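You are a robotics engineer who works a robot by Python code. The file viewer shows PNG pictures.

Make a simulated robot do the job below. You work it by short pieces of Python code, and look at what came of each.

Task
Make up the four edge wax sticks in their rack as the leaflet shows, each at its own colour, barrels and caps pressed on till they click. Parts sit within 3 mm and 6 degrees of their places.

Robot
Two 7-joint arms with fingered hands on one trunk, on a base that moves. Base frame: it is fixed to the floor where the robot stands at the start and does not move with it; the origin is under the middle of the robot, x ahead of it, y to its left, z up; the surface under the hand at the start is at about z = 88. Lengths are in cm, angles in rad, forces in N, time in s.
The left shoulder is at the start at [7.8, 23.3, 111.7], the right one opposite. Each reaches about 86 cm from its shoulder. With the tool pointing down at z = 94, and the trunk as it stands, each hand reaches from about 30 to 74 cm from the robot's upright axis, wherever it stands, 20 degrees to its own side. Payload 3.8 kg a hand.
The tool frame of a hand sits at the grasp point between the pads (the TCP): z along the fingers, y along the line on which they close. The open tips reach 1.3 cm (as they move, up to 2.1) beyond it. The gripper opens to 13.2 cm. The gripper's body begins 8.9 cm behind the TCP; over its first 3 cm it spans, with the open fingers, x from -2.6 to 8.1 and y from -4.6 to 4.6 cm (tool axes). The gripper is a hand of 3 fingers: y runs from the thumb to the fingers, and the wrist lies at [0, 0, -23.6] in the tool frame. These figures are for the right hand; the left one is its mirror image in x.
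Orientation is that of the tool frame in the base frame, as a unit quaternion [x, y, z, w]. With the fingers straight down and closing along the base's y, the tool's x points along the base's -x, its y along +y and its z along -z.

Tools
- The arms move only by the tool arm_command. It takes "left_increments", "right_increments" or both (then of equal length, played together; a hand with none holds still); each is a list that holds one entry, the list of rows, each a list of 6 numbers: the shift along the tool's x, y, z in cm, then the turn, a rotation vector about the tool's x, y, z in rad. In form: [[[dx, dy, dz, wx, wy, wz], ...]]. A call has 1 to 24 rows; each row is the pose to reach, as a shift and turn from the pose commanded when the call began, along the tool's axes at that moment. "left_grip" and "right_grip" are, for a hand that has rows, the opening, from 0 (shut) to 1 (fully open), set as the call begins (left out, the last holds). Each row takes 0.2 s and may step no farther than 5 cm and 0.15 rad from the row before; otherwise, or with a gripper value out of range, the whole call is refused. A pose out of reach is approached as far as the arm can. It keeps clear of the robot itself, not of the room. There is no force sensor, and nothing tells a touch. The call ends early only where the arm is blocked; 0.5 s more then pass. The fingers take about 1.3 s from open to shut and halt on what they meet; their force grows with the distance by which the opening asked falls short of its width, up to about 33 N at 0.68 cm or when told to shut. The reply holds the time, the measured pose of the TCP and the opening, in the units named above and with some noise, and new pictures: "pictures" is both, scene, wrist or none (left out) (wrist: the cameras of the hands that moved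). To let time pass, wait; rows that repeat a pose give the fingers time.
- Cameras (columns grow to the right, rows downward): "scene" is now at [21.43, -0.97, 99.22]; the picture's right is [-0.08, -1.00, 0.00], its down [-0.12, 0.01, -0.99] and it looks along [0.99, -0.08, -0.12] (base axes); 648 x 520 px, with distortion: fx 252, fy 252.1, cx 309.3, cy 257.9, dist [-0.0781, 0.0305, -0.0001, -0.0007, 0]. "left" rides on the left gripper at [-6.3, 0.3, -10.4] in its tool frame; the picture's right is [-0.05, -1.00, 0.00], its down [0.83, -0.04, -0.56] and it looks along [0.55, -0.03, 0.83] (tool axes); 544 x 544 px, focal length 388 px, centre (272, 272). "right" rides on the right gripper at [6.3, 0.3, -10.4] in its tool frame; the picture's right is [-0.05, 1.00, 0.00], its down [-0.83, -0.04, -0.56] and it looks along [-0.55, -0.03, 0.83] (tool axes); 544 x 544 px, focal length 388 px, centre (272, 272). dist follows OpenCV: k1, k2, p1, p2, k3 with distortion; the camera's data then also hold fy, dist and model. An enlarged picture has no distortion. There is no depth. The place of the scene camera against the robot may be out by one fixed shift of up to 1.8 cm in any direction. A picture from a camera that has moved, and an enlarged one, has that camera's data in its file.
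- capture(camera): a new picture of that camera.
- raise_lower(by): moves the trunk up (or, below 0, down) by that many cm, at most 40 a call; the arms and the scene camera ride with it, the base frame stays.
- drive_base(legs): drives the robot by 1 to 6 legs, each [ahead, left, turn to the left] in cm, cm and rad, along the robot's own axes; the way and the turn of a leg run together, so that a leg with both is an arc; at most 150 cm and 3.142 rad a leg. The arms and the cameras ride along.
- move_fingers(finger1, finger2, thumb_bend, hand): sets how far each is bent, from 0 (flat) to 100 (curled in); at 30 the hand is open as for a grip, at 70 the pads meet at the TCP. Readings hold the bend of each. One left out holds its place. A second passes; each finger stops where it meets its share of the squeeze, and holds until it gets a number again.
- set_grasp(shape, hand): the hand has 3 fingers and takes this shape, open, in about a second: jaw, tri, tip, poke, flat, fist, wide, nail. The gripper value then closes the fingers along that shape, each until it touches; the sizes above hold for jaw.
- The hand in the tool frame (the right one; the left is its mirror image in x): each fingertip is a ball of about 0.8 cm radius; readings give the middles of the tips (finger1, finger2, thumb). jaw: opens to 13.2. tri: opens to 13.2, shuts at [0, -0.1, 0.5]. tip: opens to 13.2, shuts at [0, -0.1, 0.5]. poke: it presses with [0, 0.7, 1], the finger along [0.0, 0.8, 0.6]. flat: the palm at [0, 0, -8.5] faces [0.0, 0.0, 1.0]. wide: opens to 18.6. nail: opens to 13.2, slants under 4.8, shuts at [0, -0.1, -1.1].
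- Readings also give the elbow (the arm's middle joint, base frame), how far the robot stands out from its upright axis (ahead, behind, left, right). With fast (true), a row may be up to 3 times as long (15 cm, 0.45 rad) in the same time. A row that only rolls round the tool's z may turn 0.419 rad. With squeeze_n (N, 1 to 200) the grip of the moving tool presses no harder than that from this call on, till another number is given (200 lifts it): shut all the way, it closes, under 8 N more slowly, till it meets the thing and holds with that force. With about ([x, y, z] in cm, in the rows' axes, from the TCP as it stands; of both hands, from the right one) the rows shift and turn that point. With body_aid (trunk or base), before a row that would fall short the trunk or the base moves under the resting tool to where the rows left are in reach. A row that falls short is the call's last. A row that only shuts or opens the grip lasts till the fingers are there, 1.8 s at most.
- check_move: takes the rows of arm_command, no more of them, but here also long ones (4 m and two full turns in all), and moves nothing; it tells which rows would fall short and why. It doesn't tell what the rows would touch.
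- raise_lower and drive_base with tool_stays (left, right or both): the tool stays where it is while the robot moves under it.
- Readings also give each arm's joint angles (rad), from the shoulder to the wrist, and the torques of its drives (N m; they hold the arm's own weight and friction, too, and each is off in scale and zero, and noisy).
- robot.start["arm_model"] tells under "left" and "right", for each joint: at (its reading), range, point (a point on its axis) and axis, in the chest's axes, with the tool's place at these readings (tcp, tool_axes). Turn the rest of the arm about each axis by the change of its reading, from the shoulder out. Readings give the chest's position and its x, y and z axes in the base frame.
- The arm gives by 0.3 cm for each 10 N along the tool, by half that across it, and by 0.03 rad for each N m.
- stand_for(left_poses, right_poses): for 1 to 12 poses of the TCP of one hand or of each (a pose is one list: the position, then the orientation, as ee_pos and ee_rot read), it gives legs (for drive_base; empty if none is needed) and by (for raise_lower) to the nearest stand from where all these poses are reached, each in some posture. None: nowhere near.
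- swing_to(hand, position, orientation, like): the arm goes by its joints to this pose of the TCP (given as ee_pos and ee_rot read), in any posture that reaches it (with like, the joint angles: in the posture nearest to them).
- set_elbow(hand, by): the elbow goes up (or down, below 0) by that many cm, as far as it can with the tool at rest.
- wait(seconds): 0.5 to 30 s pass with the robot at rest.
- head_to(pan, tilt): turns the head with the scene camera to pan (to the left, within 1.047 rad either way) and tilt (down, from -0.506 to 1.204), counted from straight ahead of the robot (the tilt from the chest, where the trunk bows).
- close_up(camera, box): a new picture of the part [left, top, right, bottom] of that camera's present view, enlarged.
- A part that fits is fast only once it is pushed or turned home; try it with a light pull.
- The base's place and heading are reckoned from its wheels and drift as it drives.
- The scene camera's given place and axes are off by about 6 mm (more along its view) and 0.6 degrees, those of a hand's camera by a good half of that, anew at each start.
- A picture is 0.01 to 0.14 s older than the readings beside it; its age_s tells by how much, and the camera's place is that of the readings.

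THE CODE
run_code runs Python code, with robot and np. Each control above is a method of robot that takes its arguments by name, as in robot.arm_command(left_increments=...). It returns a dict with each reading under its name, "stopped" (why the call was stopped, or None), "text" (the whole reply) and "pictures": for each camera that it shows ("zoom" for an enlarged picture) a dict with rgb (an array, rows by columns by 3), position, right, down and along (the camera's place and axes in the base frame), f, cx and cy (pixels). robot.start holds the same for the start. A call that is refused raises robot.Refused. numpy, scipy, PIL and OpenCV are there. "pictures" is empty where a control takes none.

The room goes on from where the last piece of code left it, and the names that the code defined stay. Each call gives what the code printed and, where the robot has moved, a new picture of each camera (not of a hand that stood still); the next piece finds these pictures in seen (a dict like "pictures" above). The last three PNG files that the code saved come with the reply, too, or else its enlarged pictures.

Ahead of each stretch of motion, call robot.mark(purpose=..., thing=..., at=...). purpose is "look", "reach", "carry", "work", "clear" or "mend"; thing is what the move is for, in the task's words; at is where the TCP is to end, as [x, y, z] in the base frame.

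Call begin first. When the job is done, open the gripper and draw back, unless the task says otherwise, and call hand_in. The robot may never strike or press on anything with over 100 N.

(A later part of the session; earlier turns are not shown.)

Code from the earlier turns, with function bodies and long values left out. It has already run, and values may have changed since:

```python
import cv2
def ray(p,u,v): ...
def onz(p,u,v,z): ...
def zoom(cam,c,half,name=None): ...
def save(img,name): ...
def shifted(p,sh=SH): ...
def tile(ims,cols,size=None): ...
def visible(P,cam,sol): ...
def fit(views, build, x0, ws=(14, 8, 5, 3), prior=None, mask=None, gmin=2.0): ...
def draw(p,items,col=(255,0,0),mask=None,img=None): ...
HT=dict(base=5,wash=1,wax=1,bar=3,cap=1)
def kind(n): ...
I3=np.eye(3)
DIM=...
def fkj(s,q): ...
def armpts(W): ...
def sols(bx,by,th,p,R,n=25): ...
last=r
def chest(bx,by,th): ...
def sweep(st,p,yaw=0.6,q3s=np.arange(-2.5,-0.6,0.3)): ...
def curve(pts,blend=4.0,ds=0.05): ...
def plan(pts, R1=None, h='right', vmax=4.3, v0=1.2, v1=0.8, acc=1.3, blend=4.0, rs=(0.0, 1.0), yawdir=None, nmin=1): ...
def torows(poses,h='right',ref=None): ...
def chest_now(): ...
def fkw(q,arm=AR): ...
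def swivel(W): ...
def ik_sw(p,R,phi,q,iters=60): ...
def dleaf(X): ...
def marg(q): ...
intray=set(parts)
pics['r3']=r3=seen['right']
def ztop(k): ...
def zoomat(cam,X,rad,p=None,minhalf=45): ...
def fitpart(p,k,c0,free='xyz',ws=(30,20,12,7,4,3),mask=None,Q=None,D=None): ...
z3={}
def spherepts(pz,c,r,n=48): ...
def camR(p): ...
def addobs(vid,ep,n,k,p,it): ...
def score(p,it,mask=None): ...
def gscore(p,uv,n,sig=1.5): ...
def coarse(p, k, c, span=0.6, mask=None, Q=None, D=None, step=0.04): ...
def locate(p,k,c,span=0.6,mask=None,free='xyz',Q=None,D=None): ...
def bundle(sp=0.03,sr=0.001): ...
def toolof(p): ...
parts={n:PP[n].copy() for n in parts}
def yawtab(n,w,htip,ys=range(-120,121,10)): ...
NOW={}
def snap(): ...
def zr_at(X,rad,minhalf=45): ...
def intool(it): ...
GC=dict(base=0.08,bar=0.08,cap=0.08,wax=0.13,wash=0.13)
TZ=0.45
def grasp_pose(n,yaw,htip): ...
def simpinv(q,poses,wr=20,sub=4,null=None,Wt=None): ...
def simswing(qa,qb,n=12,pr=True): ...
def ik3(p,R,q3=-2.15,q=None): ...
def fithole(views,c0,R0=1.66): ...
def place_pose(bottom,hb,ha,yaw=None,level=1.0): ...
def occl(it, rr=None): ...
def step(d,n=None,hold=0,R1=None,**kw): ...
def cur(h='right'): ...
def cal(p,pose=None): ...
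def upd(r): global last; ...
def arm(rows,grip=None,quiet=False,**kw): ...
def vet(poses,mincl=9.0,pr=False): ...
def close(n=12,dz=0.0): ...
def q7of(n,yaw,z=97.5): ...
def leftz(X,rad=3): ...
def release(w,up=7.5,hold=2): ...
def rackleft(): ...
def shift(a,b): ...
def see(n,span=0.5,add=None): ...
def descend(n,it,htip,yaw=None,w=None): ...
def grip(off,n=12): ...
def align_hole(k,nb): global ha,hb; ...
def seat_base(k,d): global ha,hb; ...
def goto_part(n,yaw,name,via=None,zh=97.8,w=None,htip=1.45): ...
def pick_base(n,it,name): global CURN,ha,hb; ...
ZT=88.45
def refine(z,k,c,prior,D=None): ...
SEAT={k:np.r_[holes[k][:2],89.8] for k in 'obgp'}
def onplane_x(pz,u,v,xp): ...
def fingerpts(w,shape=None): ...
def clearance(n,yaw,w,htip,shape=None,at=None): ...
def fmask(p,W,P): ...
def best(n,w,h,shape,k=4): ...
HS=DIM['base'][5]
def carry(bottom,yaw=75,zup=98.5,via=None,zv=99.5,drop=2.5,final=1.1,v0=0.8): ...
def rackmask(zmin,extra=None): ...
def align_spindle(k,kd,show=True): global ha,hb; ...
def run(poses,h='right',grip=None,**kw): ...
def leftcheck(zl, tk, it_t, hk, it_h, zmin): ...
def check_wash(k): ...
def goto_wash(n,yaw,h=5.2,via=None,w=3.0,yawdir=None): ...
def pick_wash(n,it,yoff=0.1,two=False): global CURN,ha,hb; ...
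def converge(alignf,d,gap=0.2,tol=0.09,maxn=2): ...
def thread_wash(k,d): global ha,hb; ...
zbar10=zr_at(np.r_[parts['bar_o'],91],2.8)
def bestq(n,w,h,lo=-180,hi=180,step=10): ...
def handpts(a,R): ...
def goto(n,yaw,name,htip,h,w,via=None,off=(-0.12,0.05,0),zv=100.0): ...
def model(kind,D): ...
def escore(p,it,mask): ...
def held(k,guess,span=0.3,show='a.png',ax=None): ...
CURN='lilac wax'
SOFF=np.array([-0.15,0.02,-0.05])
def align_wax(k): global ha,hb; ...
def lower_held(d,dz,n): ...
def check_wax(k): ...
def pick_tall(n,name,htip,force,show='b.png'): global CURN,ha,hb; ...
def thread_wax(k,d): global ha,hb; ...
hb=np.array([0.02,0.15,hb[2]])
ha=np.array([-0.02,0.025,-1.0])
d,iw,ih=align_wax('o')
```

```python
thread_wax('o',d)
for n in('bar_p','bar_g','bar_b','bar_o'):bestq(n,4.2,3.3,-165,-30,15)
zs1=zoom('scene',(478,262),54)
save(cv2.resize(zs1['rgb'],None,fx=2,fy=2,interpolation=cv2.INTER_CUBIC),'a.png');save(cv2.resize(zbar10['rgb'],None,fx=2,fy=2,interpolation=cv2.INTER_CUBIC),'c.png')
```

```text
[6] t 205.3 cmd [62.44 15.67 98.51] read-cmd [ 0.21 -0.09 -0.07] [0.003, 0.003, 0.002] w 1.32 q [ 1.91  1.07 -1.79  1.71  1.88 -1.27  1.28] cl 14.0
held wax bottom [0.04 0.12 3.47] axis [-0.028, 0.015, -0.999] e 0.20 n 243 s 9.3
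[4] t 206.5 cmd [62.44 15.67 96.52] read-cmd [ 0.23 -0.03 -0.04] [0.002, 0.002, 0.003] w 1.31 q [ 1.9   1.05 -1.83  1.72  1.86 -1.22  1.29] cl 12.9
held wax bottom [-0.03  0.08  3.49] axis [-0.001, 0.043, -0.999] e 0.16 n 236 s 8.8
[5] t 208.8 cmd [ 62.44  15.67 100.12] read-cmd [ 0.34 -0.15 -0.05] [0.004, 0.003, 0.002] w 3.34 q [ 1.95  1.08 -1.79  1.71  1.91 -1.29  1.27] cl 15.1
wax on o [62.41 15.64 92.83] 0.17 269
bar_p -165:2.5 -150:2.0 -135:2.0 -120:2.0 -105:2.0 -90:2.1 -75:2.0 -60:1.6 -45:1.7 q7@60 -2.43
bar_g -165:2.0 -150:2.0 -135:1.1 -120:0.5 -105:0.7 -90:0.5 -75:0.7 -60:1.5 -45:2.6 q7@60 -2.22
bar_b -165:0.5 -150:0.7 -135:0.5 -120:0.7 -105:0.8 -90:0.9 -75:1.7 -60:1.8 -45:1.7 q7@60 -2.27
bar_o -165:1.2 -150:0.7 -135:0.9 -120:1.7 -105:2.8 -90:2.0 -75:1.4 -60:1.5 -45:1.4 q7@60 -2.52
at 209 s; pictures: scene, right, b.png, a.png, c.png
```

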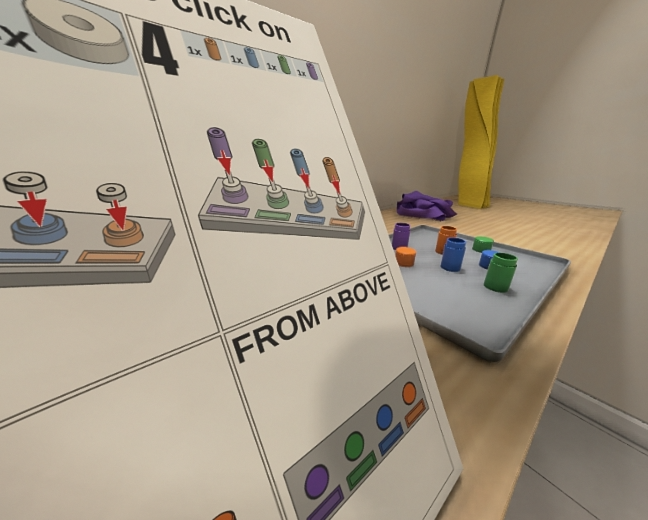

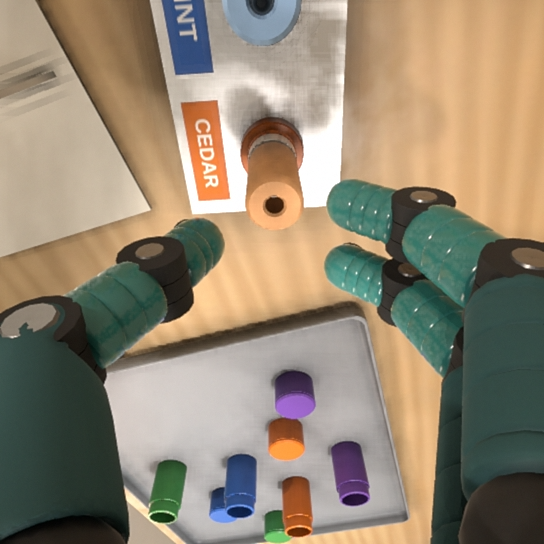

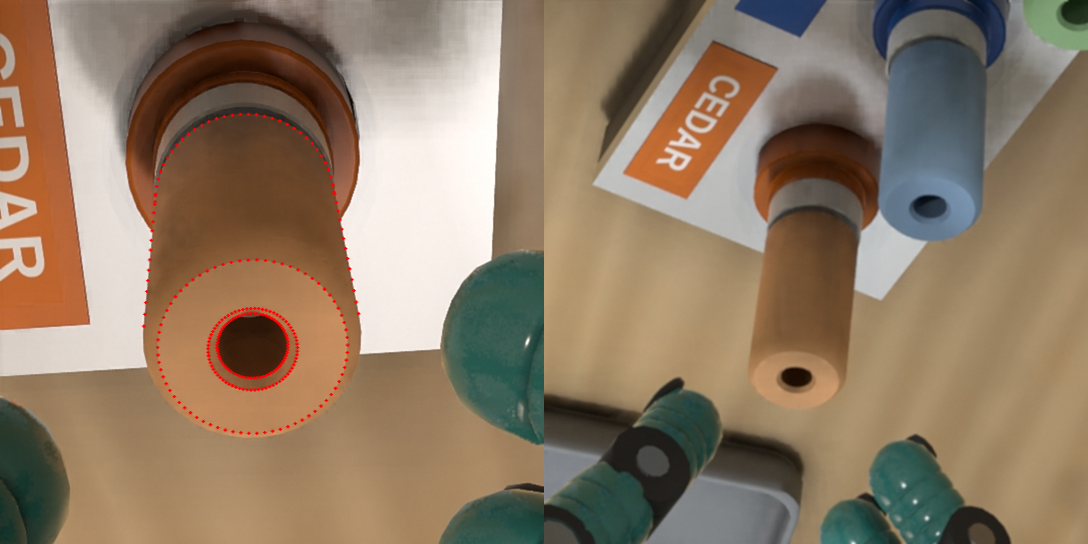

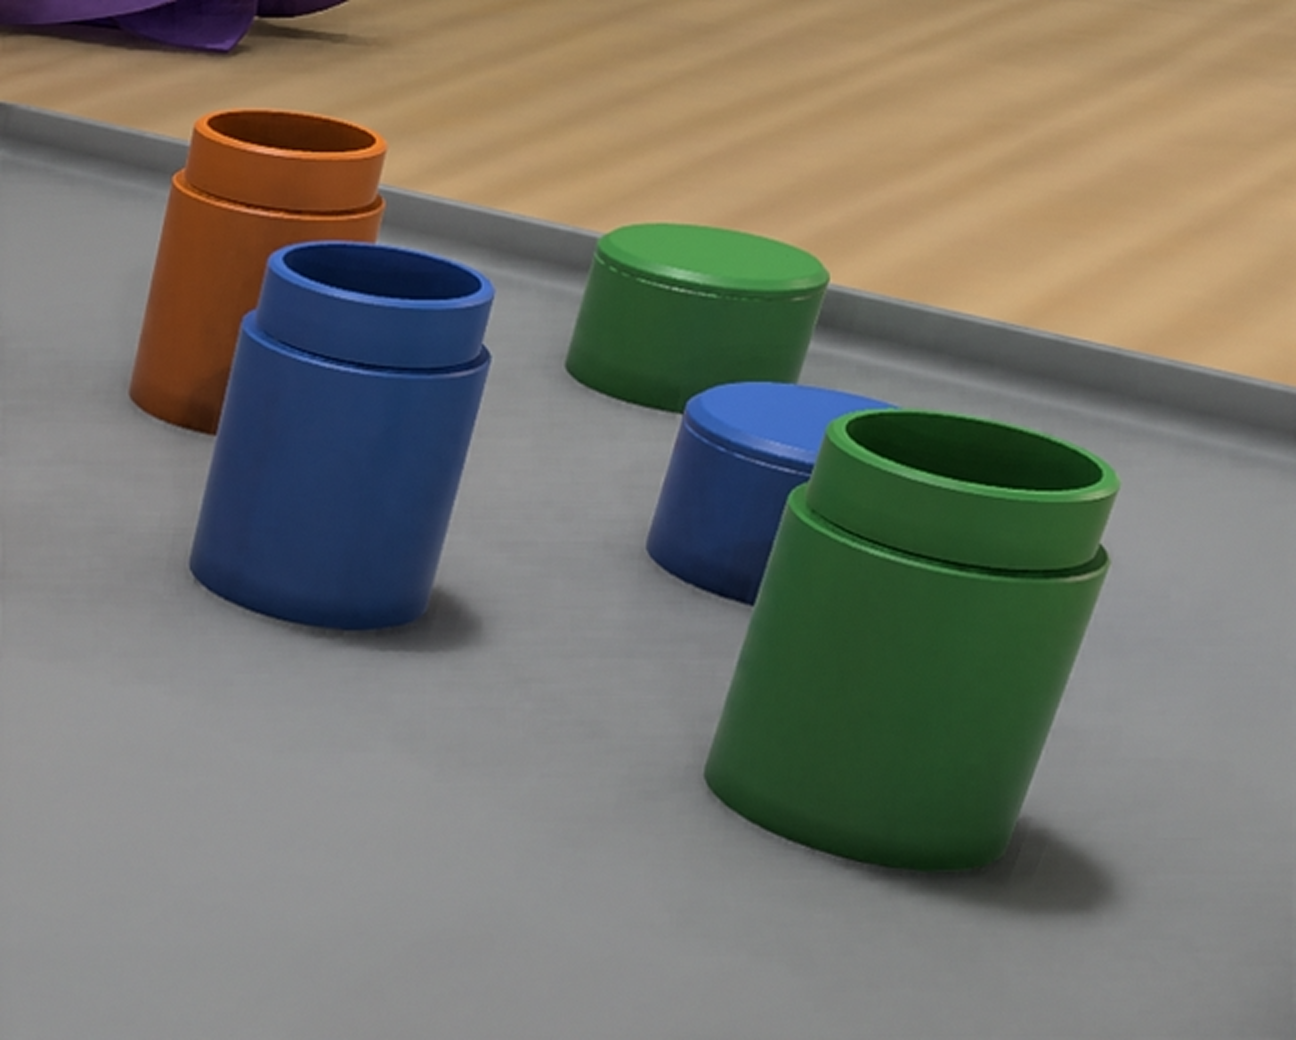

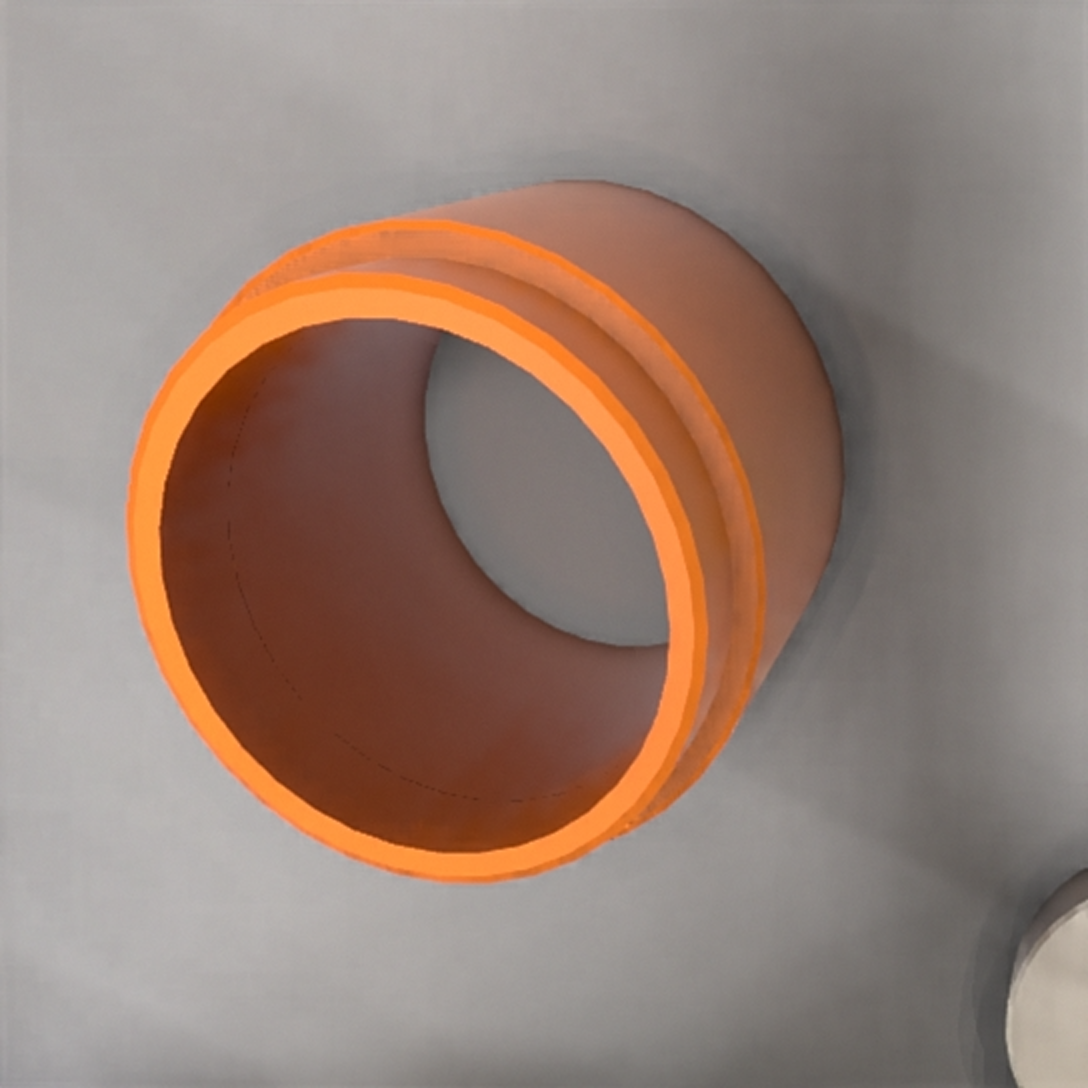

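```python
_model1=model
def model(kind,D):
    if kind=='bar':
        R,H,r2,H2,ri=D
        return [(R,0.03),(R,H-0.04),(r2,H2-0.06),(r2-0.055,H2),(ri,H2),(ri,0.02)],[(R,0.1,H-0.1),(r2,H+0.05,H2-0.1)],[(ri,R,0,H-0.04),(ri,r2,H-0.04,H2-0.06),(ri,r2-0.055,H2-0.06,H2)]
    return _model1(kind,D)
DIM['bar']=[1.6,4.08,1.43,5.03,1.25]
def refine2(z,k,c,prior,span=0.3,ws=(10,7,5,3)):
    D=DIM[k];c=coarse(z,k,c,span);it,_,_=fitpart(z,k,c,'xyz',ws=(10,6))
    bb=lambda x:(model(k,np.r_[D[0],x[3:]]),x[:3],I3)
    x_,e,m=fit([z],bb,np.r_[it[1],D[1:]],ws=ws,prior=[1,1,1]+prior);print(k,np.round(x_,3).tolist(),round(e,2),m);return draw(z,[bb(x_)])
ims=[refine2(zbar10,'bar',[53.37,-22.13,88.4],[.2,.05,.2,.05]),refine2(cal(z3['bar_b'],toolof(r3)),'bar',[49.3,-15.95,88.45],[.2,.05,.2,.05])]
for n,uv in(('bar_g',(975/2,452/2)),('bar_b',(380/2,272/2))):
    c=onz(zs1,*uv,88.45+5.03)-[0,0,5.03];X=np.r_[parts[n],93.48];oo,dd=ray(zs1,*uv);zz=shifted(zs1,(X-oo)-dd*((X-oo)@dd))
    ims.append(refine2(zz,'bar',np.r_[parts[n],88.45],[.2,.05,.2,.05],span=0.08,ws=(5,4,3)))
X=np.r_[parts['cap_g'],90.95];oo,dd=ray(zs1,714/2,250/2);zz=shifted(zs1,(X-oo)-dd*((X-oo)@dd));ims.append(refine2(zz,'cap',np.r_[parts['cap_g'],88.45],[.2,.05],span=0.08,ws=(5,4,3)))
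save(tile(ims,3,544),'a.png')
```

```text
bar [53.356, -22.129, 88.281, 3.97, 1.437, 4.977, 1.257] 0.27 371
bar [49.507, -15.978, 88.439, 3.913, 1.442, 4.92, 1.259] 0.22 375
bar [42.148, -15.982, 87.947, 4.121, 1.454, 5.082, 1.273] 0.31 326
bar [49.681, -17.048, 88.112, 4.108, 1.454, 5.053, 1.261] 0.31 325
cap [49.287, -30.53, 88.167, 2.513, 1.553] 0.24 166
at 209 s; pictures: a.png
```

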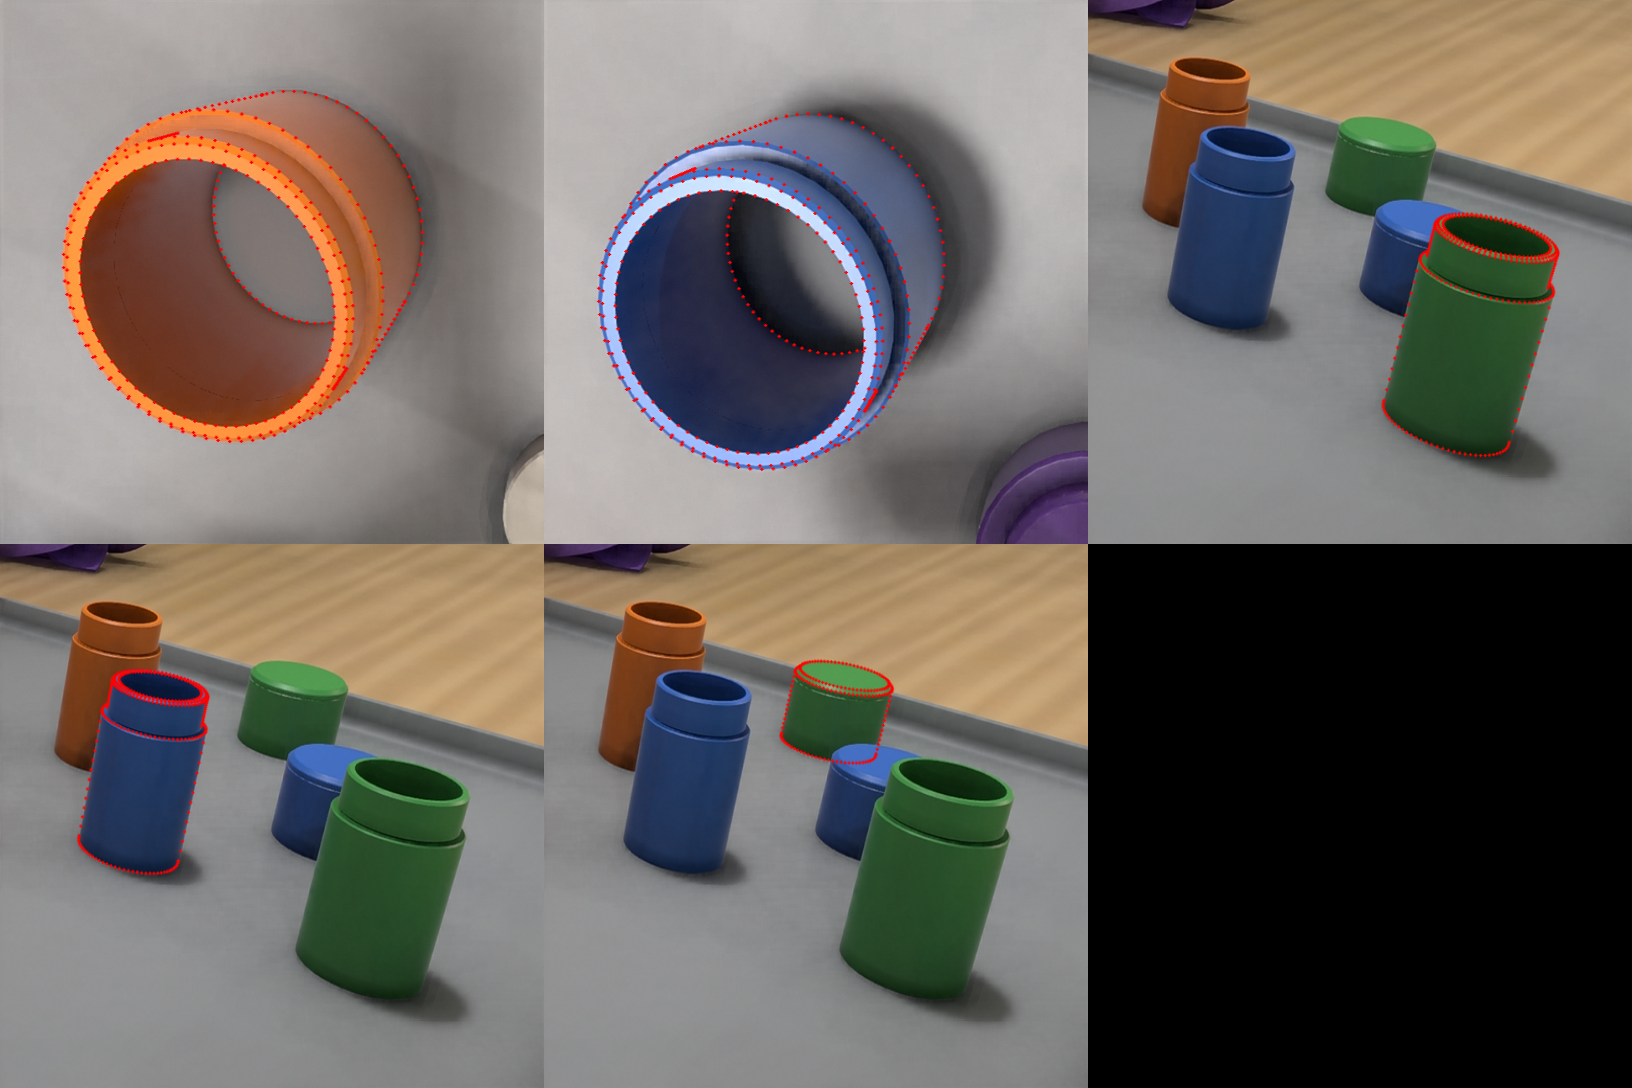

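```python
DIM['bar']=[1.6,3.98,1.44,4.98,1.257]
goto('bar_p',-105,'purple barrel',2.9,5.0,4.2,via=[],off=(-0.25,0.05,0)) if False else None
g,R=grasp_pose('bar_p',-105,2.9);g=g+[-0.25,0.05,0];robot.mark(purpose='reach',thing='purple barrel',at=[float(v) for v in g])
run(plan([[61.5,0,100.2],g+[0,0,6.5],g+[0,0,4.6]],R,blend=[8,2.5],rs=(0.1,0.9),v0=1.6,v1=0.8),grip=4.2/13.2)
it,im0=see('bar_p');zA=zr_at(it[1]+[0,0,2.5],2.8);xa=refine(zA,'bar',it[1],[.2,.05,.2,.05]);pa=cur()[0]
off,im,e=descend('bar_p',it,2.9)
c=cur()[0]+cur()[1]@(off+[0,GC['bar'],2.9+TZ]);z=zr_at(c+[0,0,2.5],2.8);xb_=refine(z,'bar',c,[.2,.05,.2,.05])
it0,e0,m0=locate(z,'bar',c,0.2,fmask,'all');print('free tilt when upright',it0[1],it0[2][:,2].round(3).tolist())
save(tile([im0,im],2),'a.png')
```

```text
[11] t 211.4 cmd [ 59.99 -17.21  96.4 ] read-cmd [ 0.41 -0.11  0.06] [-0.002, 0.0, 0.004] w 4.31 q [ 1.74  1.65 -1.9   1.51  1.91 -1.25  0.45] cl 30.8
bar_p [ 60.05 -17.15  88.34] d [-0.27  0.14 -0.11] e 0.32 n 360
bar [60.059, -17.127, 88.41, 4.148, 1.436, 4.947, 1.253] 0.31 362
[5] t 212.9 cmd [ 59.98 -17.12  91.69] read-cmd [ 0.27 -0.03  0.1 ] [-0.003, 0.001, 0.005] w 4.31 q [ 1.64  1.61 -1.91  1.51  1.9  -1.13  0.46] cl 30.7
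in tool [-0.08  0.16  3.29] e 0.36 n 328
bar [60.113, -17.229, 88.423, 4.13, 1.435, 4.982, 1.253] 0.25 334
free tilt when upright [ 60.11 -17.23  88.4 ] [-0.001, -0.003, 1.0]
at 213 s; pictures: scene, right, a.png
```

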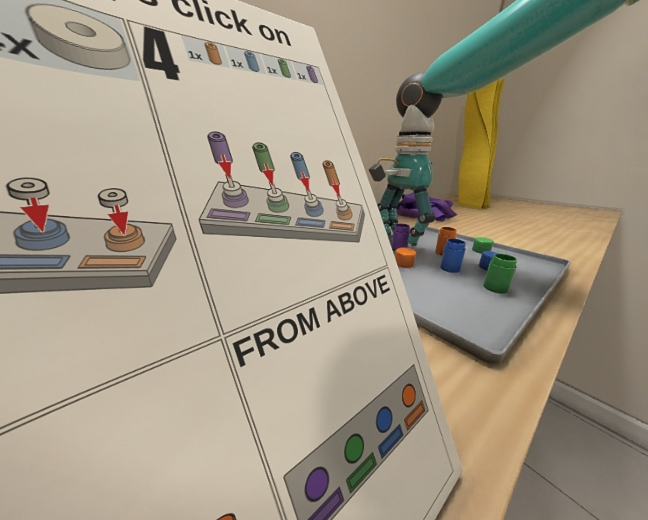

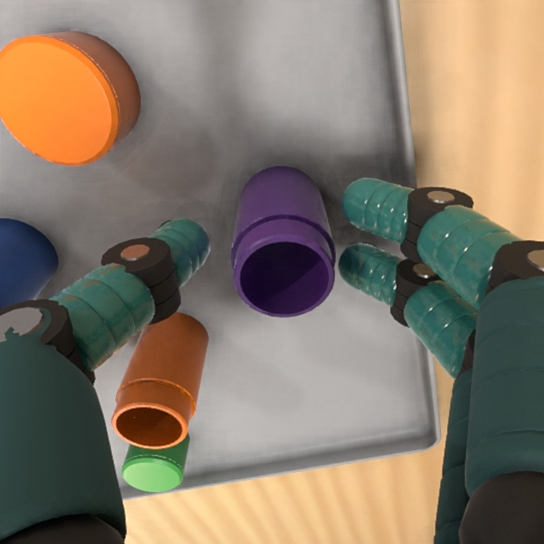

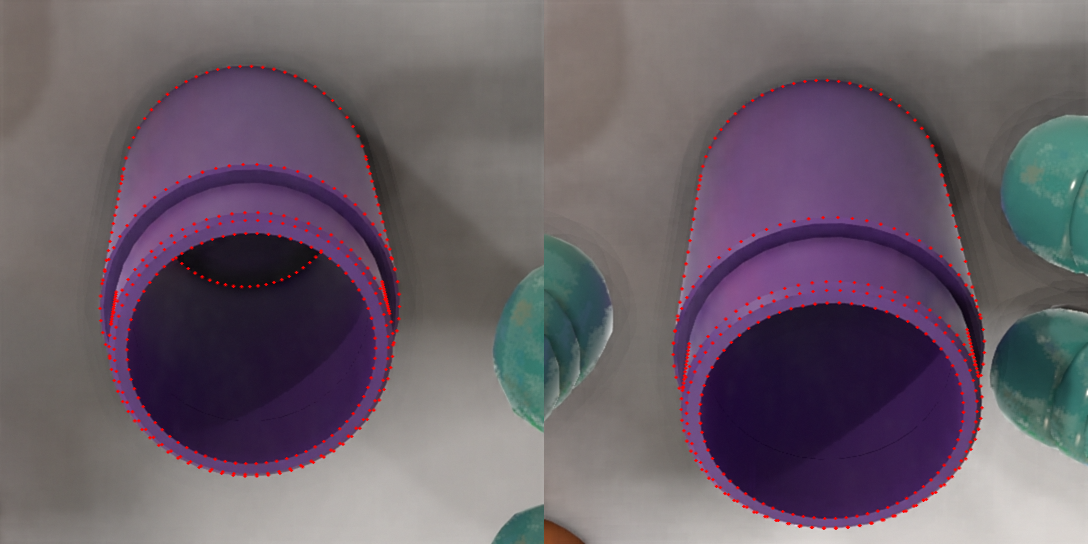

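```python
DIM['bar']=[1.6,3.99,1.436,4.97,1.253]
_model2=model
def model(kind,D):
    M=_model2(kind,D)
    if kind=='bar':return M[0]+[(D[2],D[1]+0.02)],M[1],M[2]
    return M
close(26)
hb,ha,z,ih=held('bar',[0,0.08,3.3],0.25,show='b.png')
intray.discard('bar_p');CURN='purple barrel';WT=3.0+4.24
def align_bar(k):
    global hb,ha
    hb,ha,z,ih=held('bar',hb,0.2,show=None,ax=ha);c=SEAT[k]+SOFF
    zs_=zr_at(c+[0,0,3.5],2.6);mk=occl(ih,True)
    iw,e,m=locate(zs_,'wax',c+[0,0,3.05],0.35,mk,'xy');print('wax',iw[1],round(e,2),m)
    cam=lambda p:np.array(p['position'])
    mw=lambda p,W,P:mk(p,W,P)&visible(W-iw[1],cam(p)-iw[1],[(0,1.19,0.05,4.2)])
    ia,e1,m1=locate(zs_,'wash',iw[1]-[0,0,0.8],0.15,mw,'xy');print('washer',ia[1],round(e1,2),m1)
    mb=lambda p,W,P:mw(p,W,P)&(P[:,2]>0.8)&visible(W-ia[1],cam(p)-ia[1],[(0,1.2,0,0.9)])
    c2=coarse(zs_,'base',iw[1]-[0,0,3.0],0.15,mb,step=0.02);ib,e2,m2=fitpart(zs_,'base',c2,'xy',ws=(5,3),mask=mb);print('base',ib[1],round(e2,2),m2)
    d=iw[1]+[0,0,4.24]-ih[1];print('held',ih[1],np.round(ih[2][:,2],3).tolist(),'delta to wax top',d)
    im=draw(zs_,[iw],mask=mk);draw(zs_,[ib],(0,255,0),mask=mb,img=im)
    save(tile([draw(z,[ih],mask=fmask),im,leftz(iw[1]+[0,0,4],2)['rgb']],3),'a.png');return d,iw,ib,ih
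carry(SEAT['p']+SOFF+[0,0.03,WT+0.7],yaw=-105,zup=99.5,via=[[63,4,103]],drop=2.0,final=6.3)
d,iw,ib,ih=align_bar('p')
```

```text
closed t 214.2 w 2.38 [[1.22, 1.94, 0.47], [-1.13, 2.13, 0.51], [0.0, -1.87, 0.34]]
held bar bottom [-0.02  0.18  3.21] axis [-0.01, 0.022, -1.0] e 0.31 n 341 s 8.3
[18] t 218.3 cmd [ 67.1   34.14 100.89] read-cmd [ 0.03  0.13 -0.04] [0.0, -0.001, 0.005] w 2.43 q [ 1.97  0.52 -1.73  1.14  2.01 -1.36  1.29] cl 15.1
held bar bottom [0.01 0.19 3.18] axis [-0.017, 0.027, -0.999] e 0.32 n 346 s 8.7
wax [67.43 34.24 92.8 ] 1.32 51
washer [67.5  34.23 92.  ] 0.75 63
base [67.45 34.13 89.8 ] 0.74 75
held [67.35 34.05 97.71] [0.003, -0.009, 1.0] delta to wax top [ 0.08  0.19 -0.67]
at 218 s; pictures: scene, right, b.png, a.png
```

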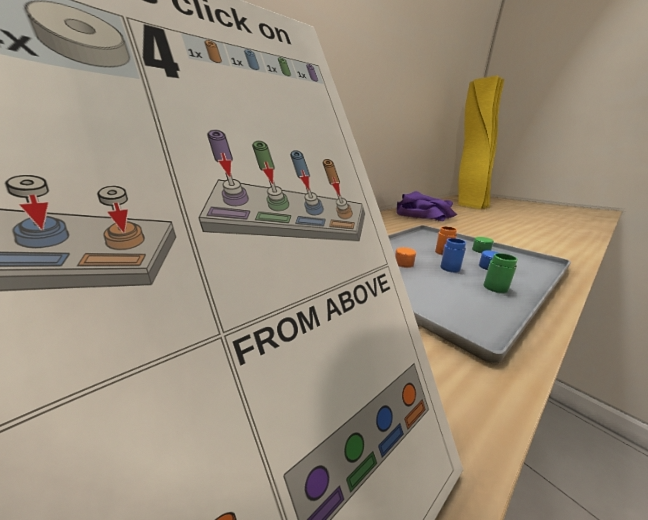

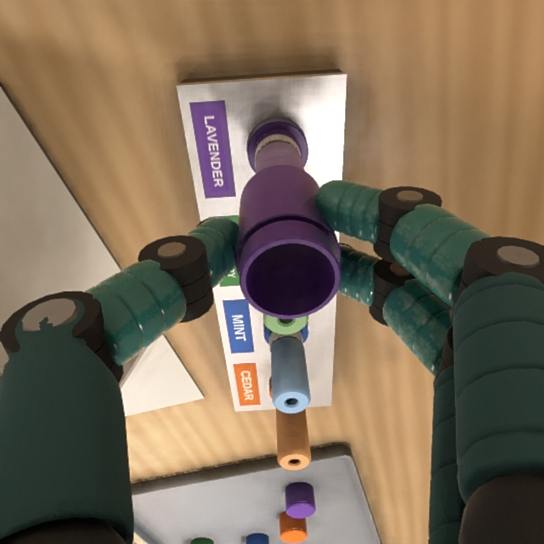

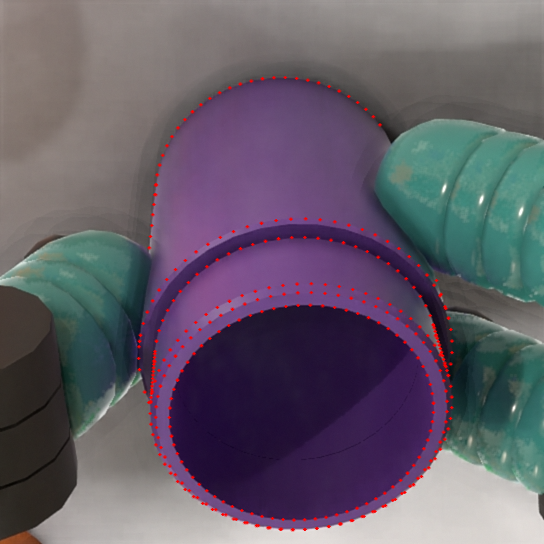

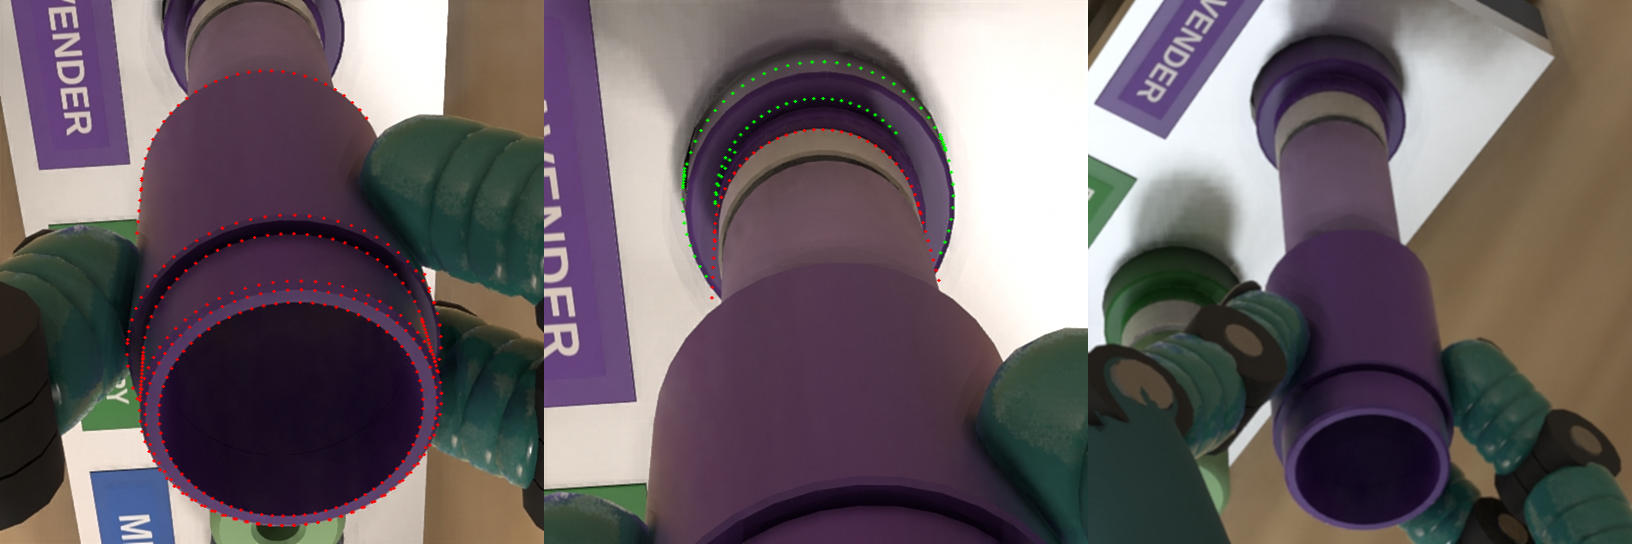

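```python
_model3=model
def model(kind,D):
    if kind=='stack':
        return [(1.638,0.63),(1.6,1.59),(1.213,1.64),(1.213,2.05),(1.15,2.11),(1.15,2.93),(1.145,3.05)],[(1.145,3.2,6.9)],[(0,1.6,0,1.59),(0,1.213,1.59,2.05),(0,1.15,2.05,2.93),(0,1.145,2.93,7.0)]
    if kind=='foot':
        return [(1.638,0.63),(1.6,1.59),(1.213,1.64),(1.213,2.05)],[],[(0,1.6,0,1.59),(0,1.213,1.59,2.05),(0,1.22,2.05,7.0)]
    if kind=='hole2':
        return [(1.638,0.63)],[],[(0,1.6,0,7)]
    return _model3(kind,D)
for k_ in('stack','foot','hole2'):DIM[k_]=[7.0];HT[k_]=0
def bestfit(z,k,c,mk,span=0.3,zs=(-0.12,0,0.12)):
    out=[]
    for dz in zs:
        c1=coarse(z,k,c+[0,0,dz],span,mk,step=0.025);it,e,m=fitpart(z,k,c1,'xy',ws=(5,3),mask=mk);out.append((escore(z,it,mk),it,e,m))
    return max(out,key=lambda x:x[0])
def align_bar(k):
    global hb,ha
    hb,ha,z,ih=held('bar',hb,0.2,show=None,ax=ha);c=SEAT[k]+SOFF
    zs_=zr_at(c+[0,0,2.8],2.2);mk=occl(ih,True)
    s,ist,e,m=bestfit(zs_,'stack',c+[0,0,0.05],mk,zs=(0,));print('stack',ist[1],round(e,2),m,round(s,1))
    ib,e2,m2=fitpart(zs_,'foot',ist[1],'xy',ws=(5,3),mask=mk);print('foot',ib[1],round(e2,2),m2)
    iw,e3,m3=fitpart(zs_,'wax',ist[1]+[0,0,3.0],'xy',ws=(6,4,3),mask=mk);print('wax',iw[1],round(e3,2),m3)
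    d=iw[1]+[0,0,4.24]-ih[1];print('held',ih[1],np.round(ih[2][:,2],3).tolist(),'delta to wax top',d,'to base',ib[1]-ih[1])
    im=draw(zs_,[iw],mask=mk);draw(zs_,[ib],(0,255,0),mask=mk,img=im)
    save(tile([draw(z,[ih],mask=fmask),im,leftz(iw[1]+[0,0,4],2)['rgb']],3),'a.png');return d,iw,ib,ih
d,iw,ib,ih=align_bar('p')
```

```text
held bar bottom [0.01 0.19 3.18] axis [-0.017, 0.027, -0.999] e 0.30 n 347 s 8.8
stack [67.46 34.2  89.8 ] 0.85 229 3.7
foot [67.46 34.2  89.8 ] 0.93 123
wax [67.46 34.24 92.8 ] 0.88 42
held [67.35 34.05 97.71] [0.003, -0.009, 1.0] delta to wax top [ 0.12  0.19 -0.67] to base [ 0.11  0.15 -7.91]
at 218 s; pictures: a.png
```

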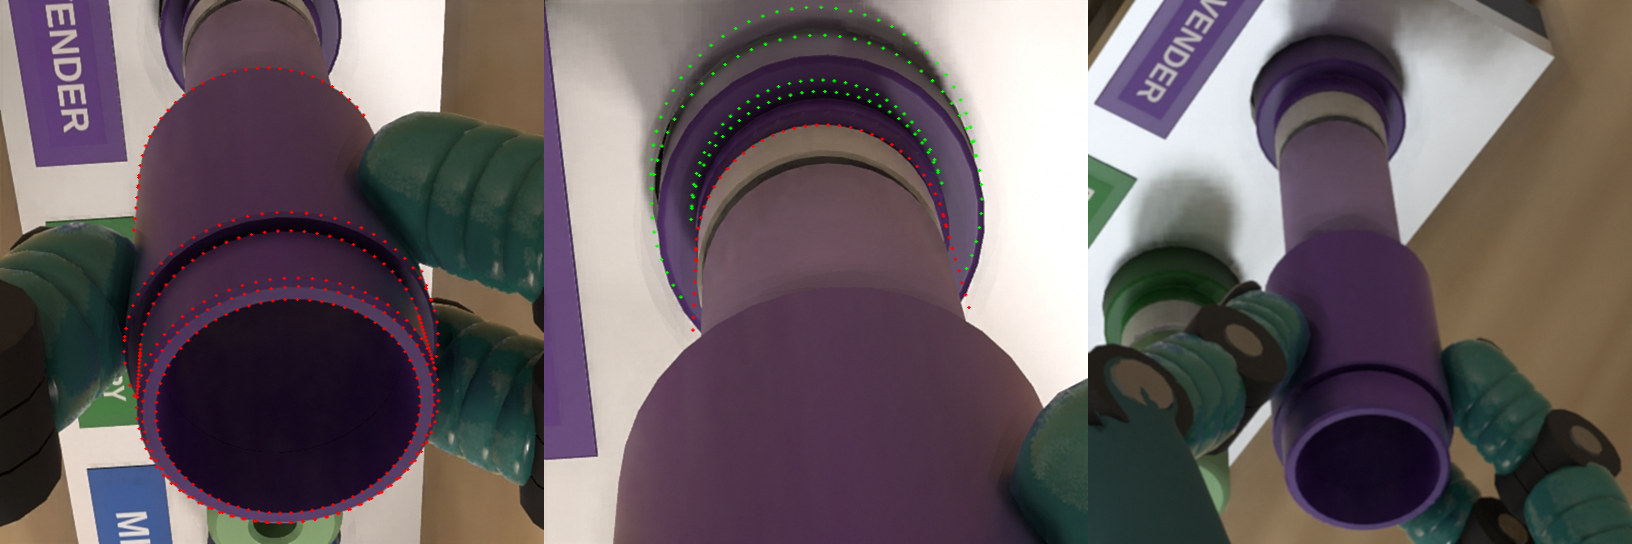

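```python
def bestfit(z,k,c,mk,span=0.35,st=0.07,pr=False):
    out=[];R=cur()[1];c1=coarse(z,k,c,span,mk,step=0.035);y0=R[:,1]@(c1-c)
    for dx in np.arange(-span,span+1e-6,st):
        it,e,m=fitpart(z,k,c+np.r_[(R@[dx,y0,0])[:2],0],'xy',ws=(6,4,3),mask=mk);out.append((escore(z,it,mk),it,e,m))
    if pr:print([(round(x[0],1),x[1][1][:2].round(2).tolist()) for x in out])
    return max(out,key=lambda x:x[0])
def align_bar(k):
    global hb,ha
    hb,ha,z,ih=held('bar',hb,0.2,show=None,ax=ha);c=SEAT[k]+SOFF
    zs_=zr_at(c+[0,0,2.8],2.2);mk=occl(ih,True)
    s,ist,e,m=bestfit(zs_,'stack',c+[0,0,0.05],mk,pr=True);print('stack',ist[1],round(e,2),m,round(s,1))
    ib,e2,m2=fitpart(zs_,'foot',ist[1],'xy',ws=(5,3),mask=mk);print('foot',ib[1],round(e2,2),m2)
    s,iw,e3,m3=bestfit(zs_,'wax',ist[1]+[0,0,3.0],mk,0.1,0.05);print('wax',iw[1],round(e3,2),m3)
    d=iw[1]+[0,0,4.24]-ih[1];print('held',ih[1],np.round(ih[2][:,2],3).tolist(),'delta to wax top',d,'to base',ib[1]-ih[1])
    im=draw(zs_,[iw],mask=mk);draw(zs_,[ib],(0,255,0),mask=mk,img=im)
    save(tile([draw(z,[ih],mask=fmask),im,leftz(iw[1]+[0,0,4],2)['rgb']],3),'a.png');return d,iw,ib,ih
d,iw,ib,ih=align_bar('p')
```

```text
held bar bottom [0.01 0.19 3.18] axis [-0.017, 0.027, -0.999] e 0.31 n 348 s 8.7
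[(2.3, [67.3, 33.64]), (2.8, [67.34, 33.7]), (2.8, [67.36, 33.8]), (2.8, [67.37, 33.9]), (3.1, [67.39, 33.93]), (4.1, [67.4, 33.99]), (4.8, [67.44, 34.02]), (3.0, [67.45, 34.14]), (3.7, [67.46, 34.2]), (3.5, [67.46, 34.21]), (2.1, [67.49, 34.35])]
stack [67.44 34.02 89.8 ] 0.93 256 4.8
foot [67.44 34.02 89.8 ] 0.63 147
wax [67.41 33.9  92.8 ] 0.19 44
held [67.35 34.05 97.71] [0.003, -0.009, 1.0] delta to wax top [ 0.06 -0.15 -0.67] to base [ 0.1  -0.03 -7.91]
at 218 s; pictures: a.png
```

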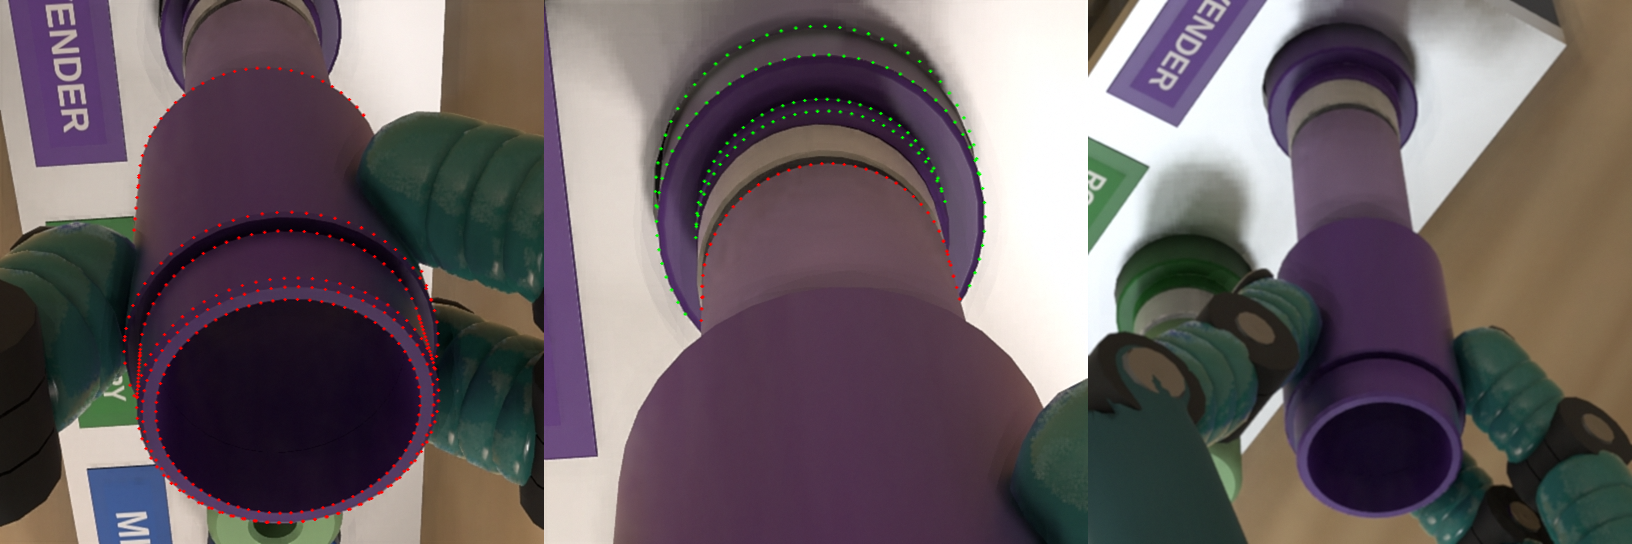

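```python
def Fz(t0,t1=None):
    t1=last['right_joint torques'] if t1 is None else t1
    a,R,W,ax=fkw(last['right_joint angles']);J=np.cross(ax,a-W)[:,2]/100;dt=np.array(t1)-np.array(t0);return round(float(-(J@dt)/(J@J)),1)
dd=(iw[1]+ib[1])/2-ih[1]
lower_held(dd,d[2]-1.0,6);t0=last['right_joint torques']
b2,a2,z,ih2=held('bar',hb,0.2,show=None,ax=ha);assert abs(b2[2]-hb[2])<0.1 and np.linalg.norm(a2-ha)<0.04
step([0,0,-(ih2[1][2]-93.15)],5);print('F',Fz(t0))
def align_foot(k,zb=None,tag='a.png',kd='bar'):
    global hb,ha
    hb,ha,z,ih=held(kd,hb,0.2,show=None,ax=ha);c=SEAT[k]+SOFF+[0,0,0.05]
    zs_=zr_at(c+[0,0,1.8],1.9);mk=occl(ih,True)
    s,ib,e,m=bestfit(zs_,'foot',c,mk,0.21);print('foot',ib[1],round(e,2),m,round(s,1),'held',ih[1],np.round(ih[2][:,2],3).tolist(),'delta',ib[1]+[0,0,1.64]-ih[1])
    im=draw(zs_,[ib],(0,255,0),mask=mk);zl=leftz(c+[0,0,2.5],2)
    save(tile([draw(z,[ih],mask=fmask),im,zl['rgb']],3),tag);return ib[1]+[0,0,1.64]-ih[1],ib,ih,zl
d,ib,ih,zl=align_foot('p')
```

```text
[6] t 219.7 cmd [67.17 34.08 99.22] read-cmd [ 0.09 -0.05 -0.14] [-0.004, 0.001, 0.004] w 2.48 q [ 1.95  0.51 -1.74  1.15  1.99 -1.35  1.29] cl 14.1
held bar bottom [0.02 0.18 3.15] axis [-0.022, 0.01, -1.0] e 0.32 n 349 s 8.9
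[5] t 221.2 cmd [67.17 34.08 96.29] read-cmd [ 0.17 -0.03  0.03] [-0.005, 0.002, 0.004] w 2.53 q [ 1.9   0.49 -1.75  1.15  1.96 -1.31  1.31] cl 12.4
F -0.0
held bar bottom [0.02 0.18 3.14] axis [-0.022, 0.007, -1.0] e 0.35 n 350 s 8.4
foot [67.43 34.16 89.8 ] 0.84 110 5.2 held [67.42 33.98 93.16] [-0.021, 0.001, 1.0] delta [ 0.01  0.18 -1.72]
at 221 s; pictures: scene, right, a.png
```

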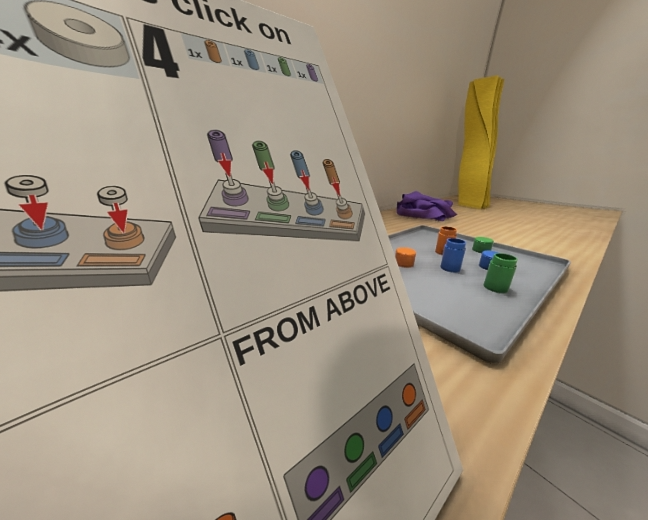

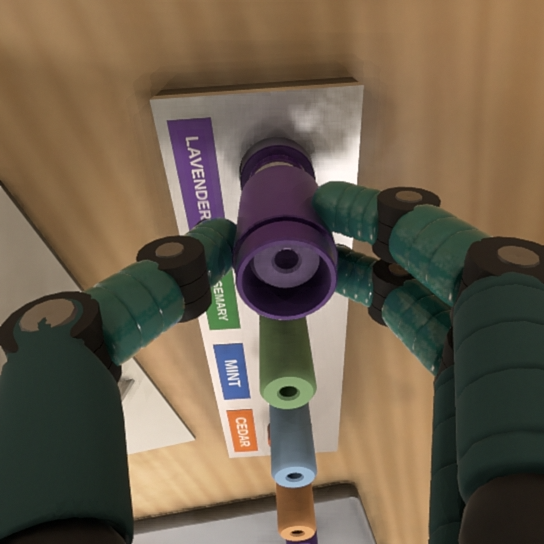

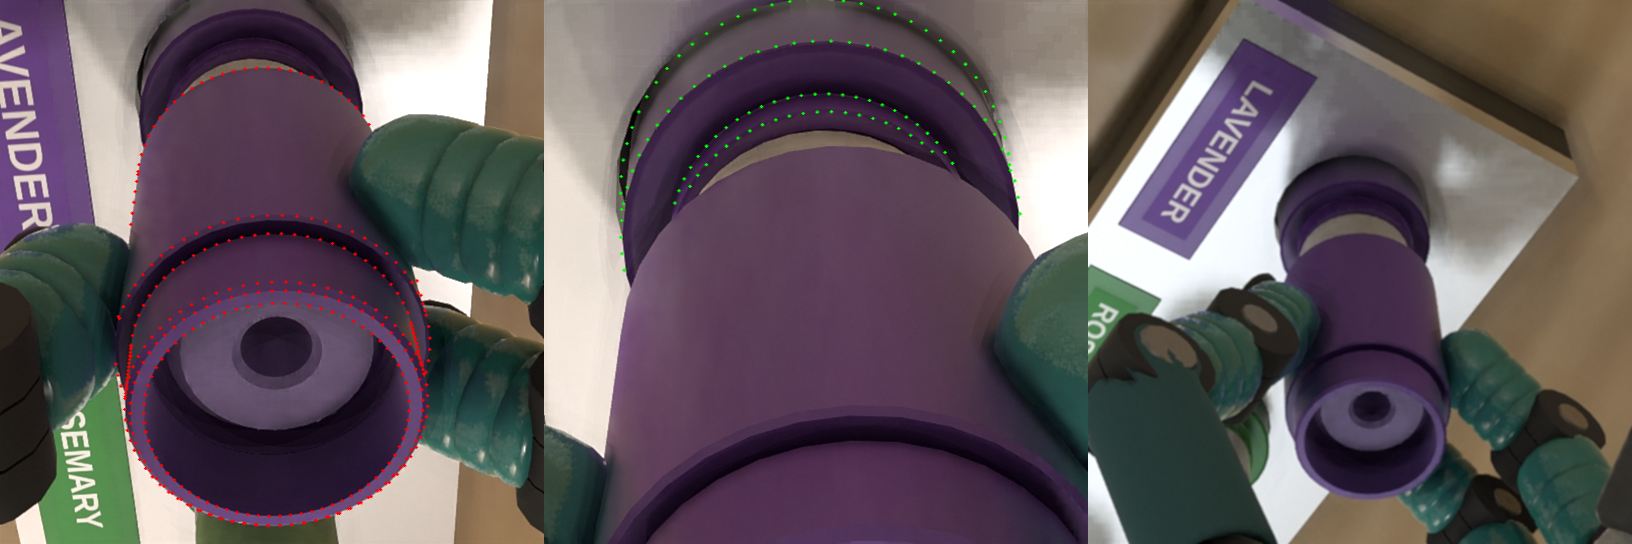

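```python
def waxin(ih,k):
    c=np.r_[ih[1][:2],SEAT[k][2]+3.0];z=zr_at(c+[0,0,4.24],1.6);mk0=occl(ih);mk=lambda p,W,P:mk0(p,W,P)&(P[:,2]>4)
    it,e,m=locate(z,'wax',c,0.3,mk);print('wax inside',it[1],round(e,2),m);return it,draw(z,[it],mask=mk)
iw,im=waxin(ih,'p');zb=iw[1][2]-3.0
oo=np.array(NOW['r']['position']);pt=ib[1]+[0,0,1.6];ft=oo+(pt-oo)*((zb+1.6-oo[2])/(pt[2]-oo[2]));print('base axis at that height',ft)
dd=ft-ih[1];print(dd)
lower_held(dd,(zb+2.2)-ih[1][2],3);print('F',Fz(t0))
d,ib,ih,zl=align_foot('p');iw,im2=waxin(ih,'p');save(tile([im,im2],2),'b.png')
```

```text
wax inside [67.39 33.99 92.83] 0.28 179
base axis at that height [67.43 34.17 91.43]
[ 0.01  0.19 -1.73]
[3] t 222.2 cmd [67.24 34.27 95.17] read-cmd [ 0.12 -0.03 -0.01] [-0.0, -0.0, 0.003] w 2.53 q [ 1.88  0.47 -1.74  1.11  1.96 -1.31  1.28] cl 11.4
F 0.6
held bar bottom [0.03 0.18 3.14] axis [-0.022, 0.006, -1.0] e 0.35 n 345 s 8.8
foot [67.29 33.79 89.8 ] 0.54 25 8.9 held [67.43 34.18 92.03] [-0.0, -0.0, 1.0] delta [-0.14 -0.38 -0.59]
wax inside [67.37 34.04 92.79] 0.26 203
at 222 s; pictures: scene, right, a.png, b.png
```

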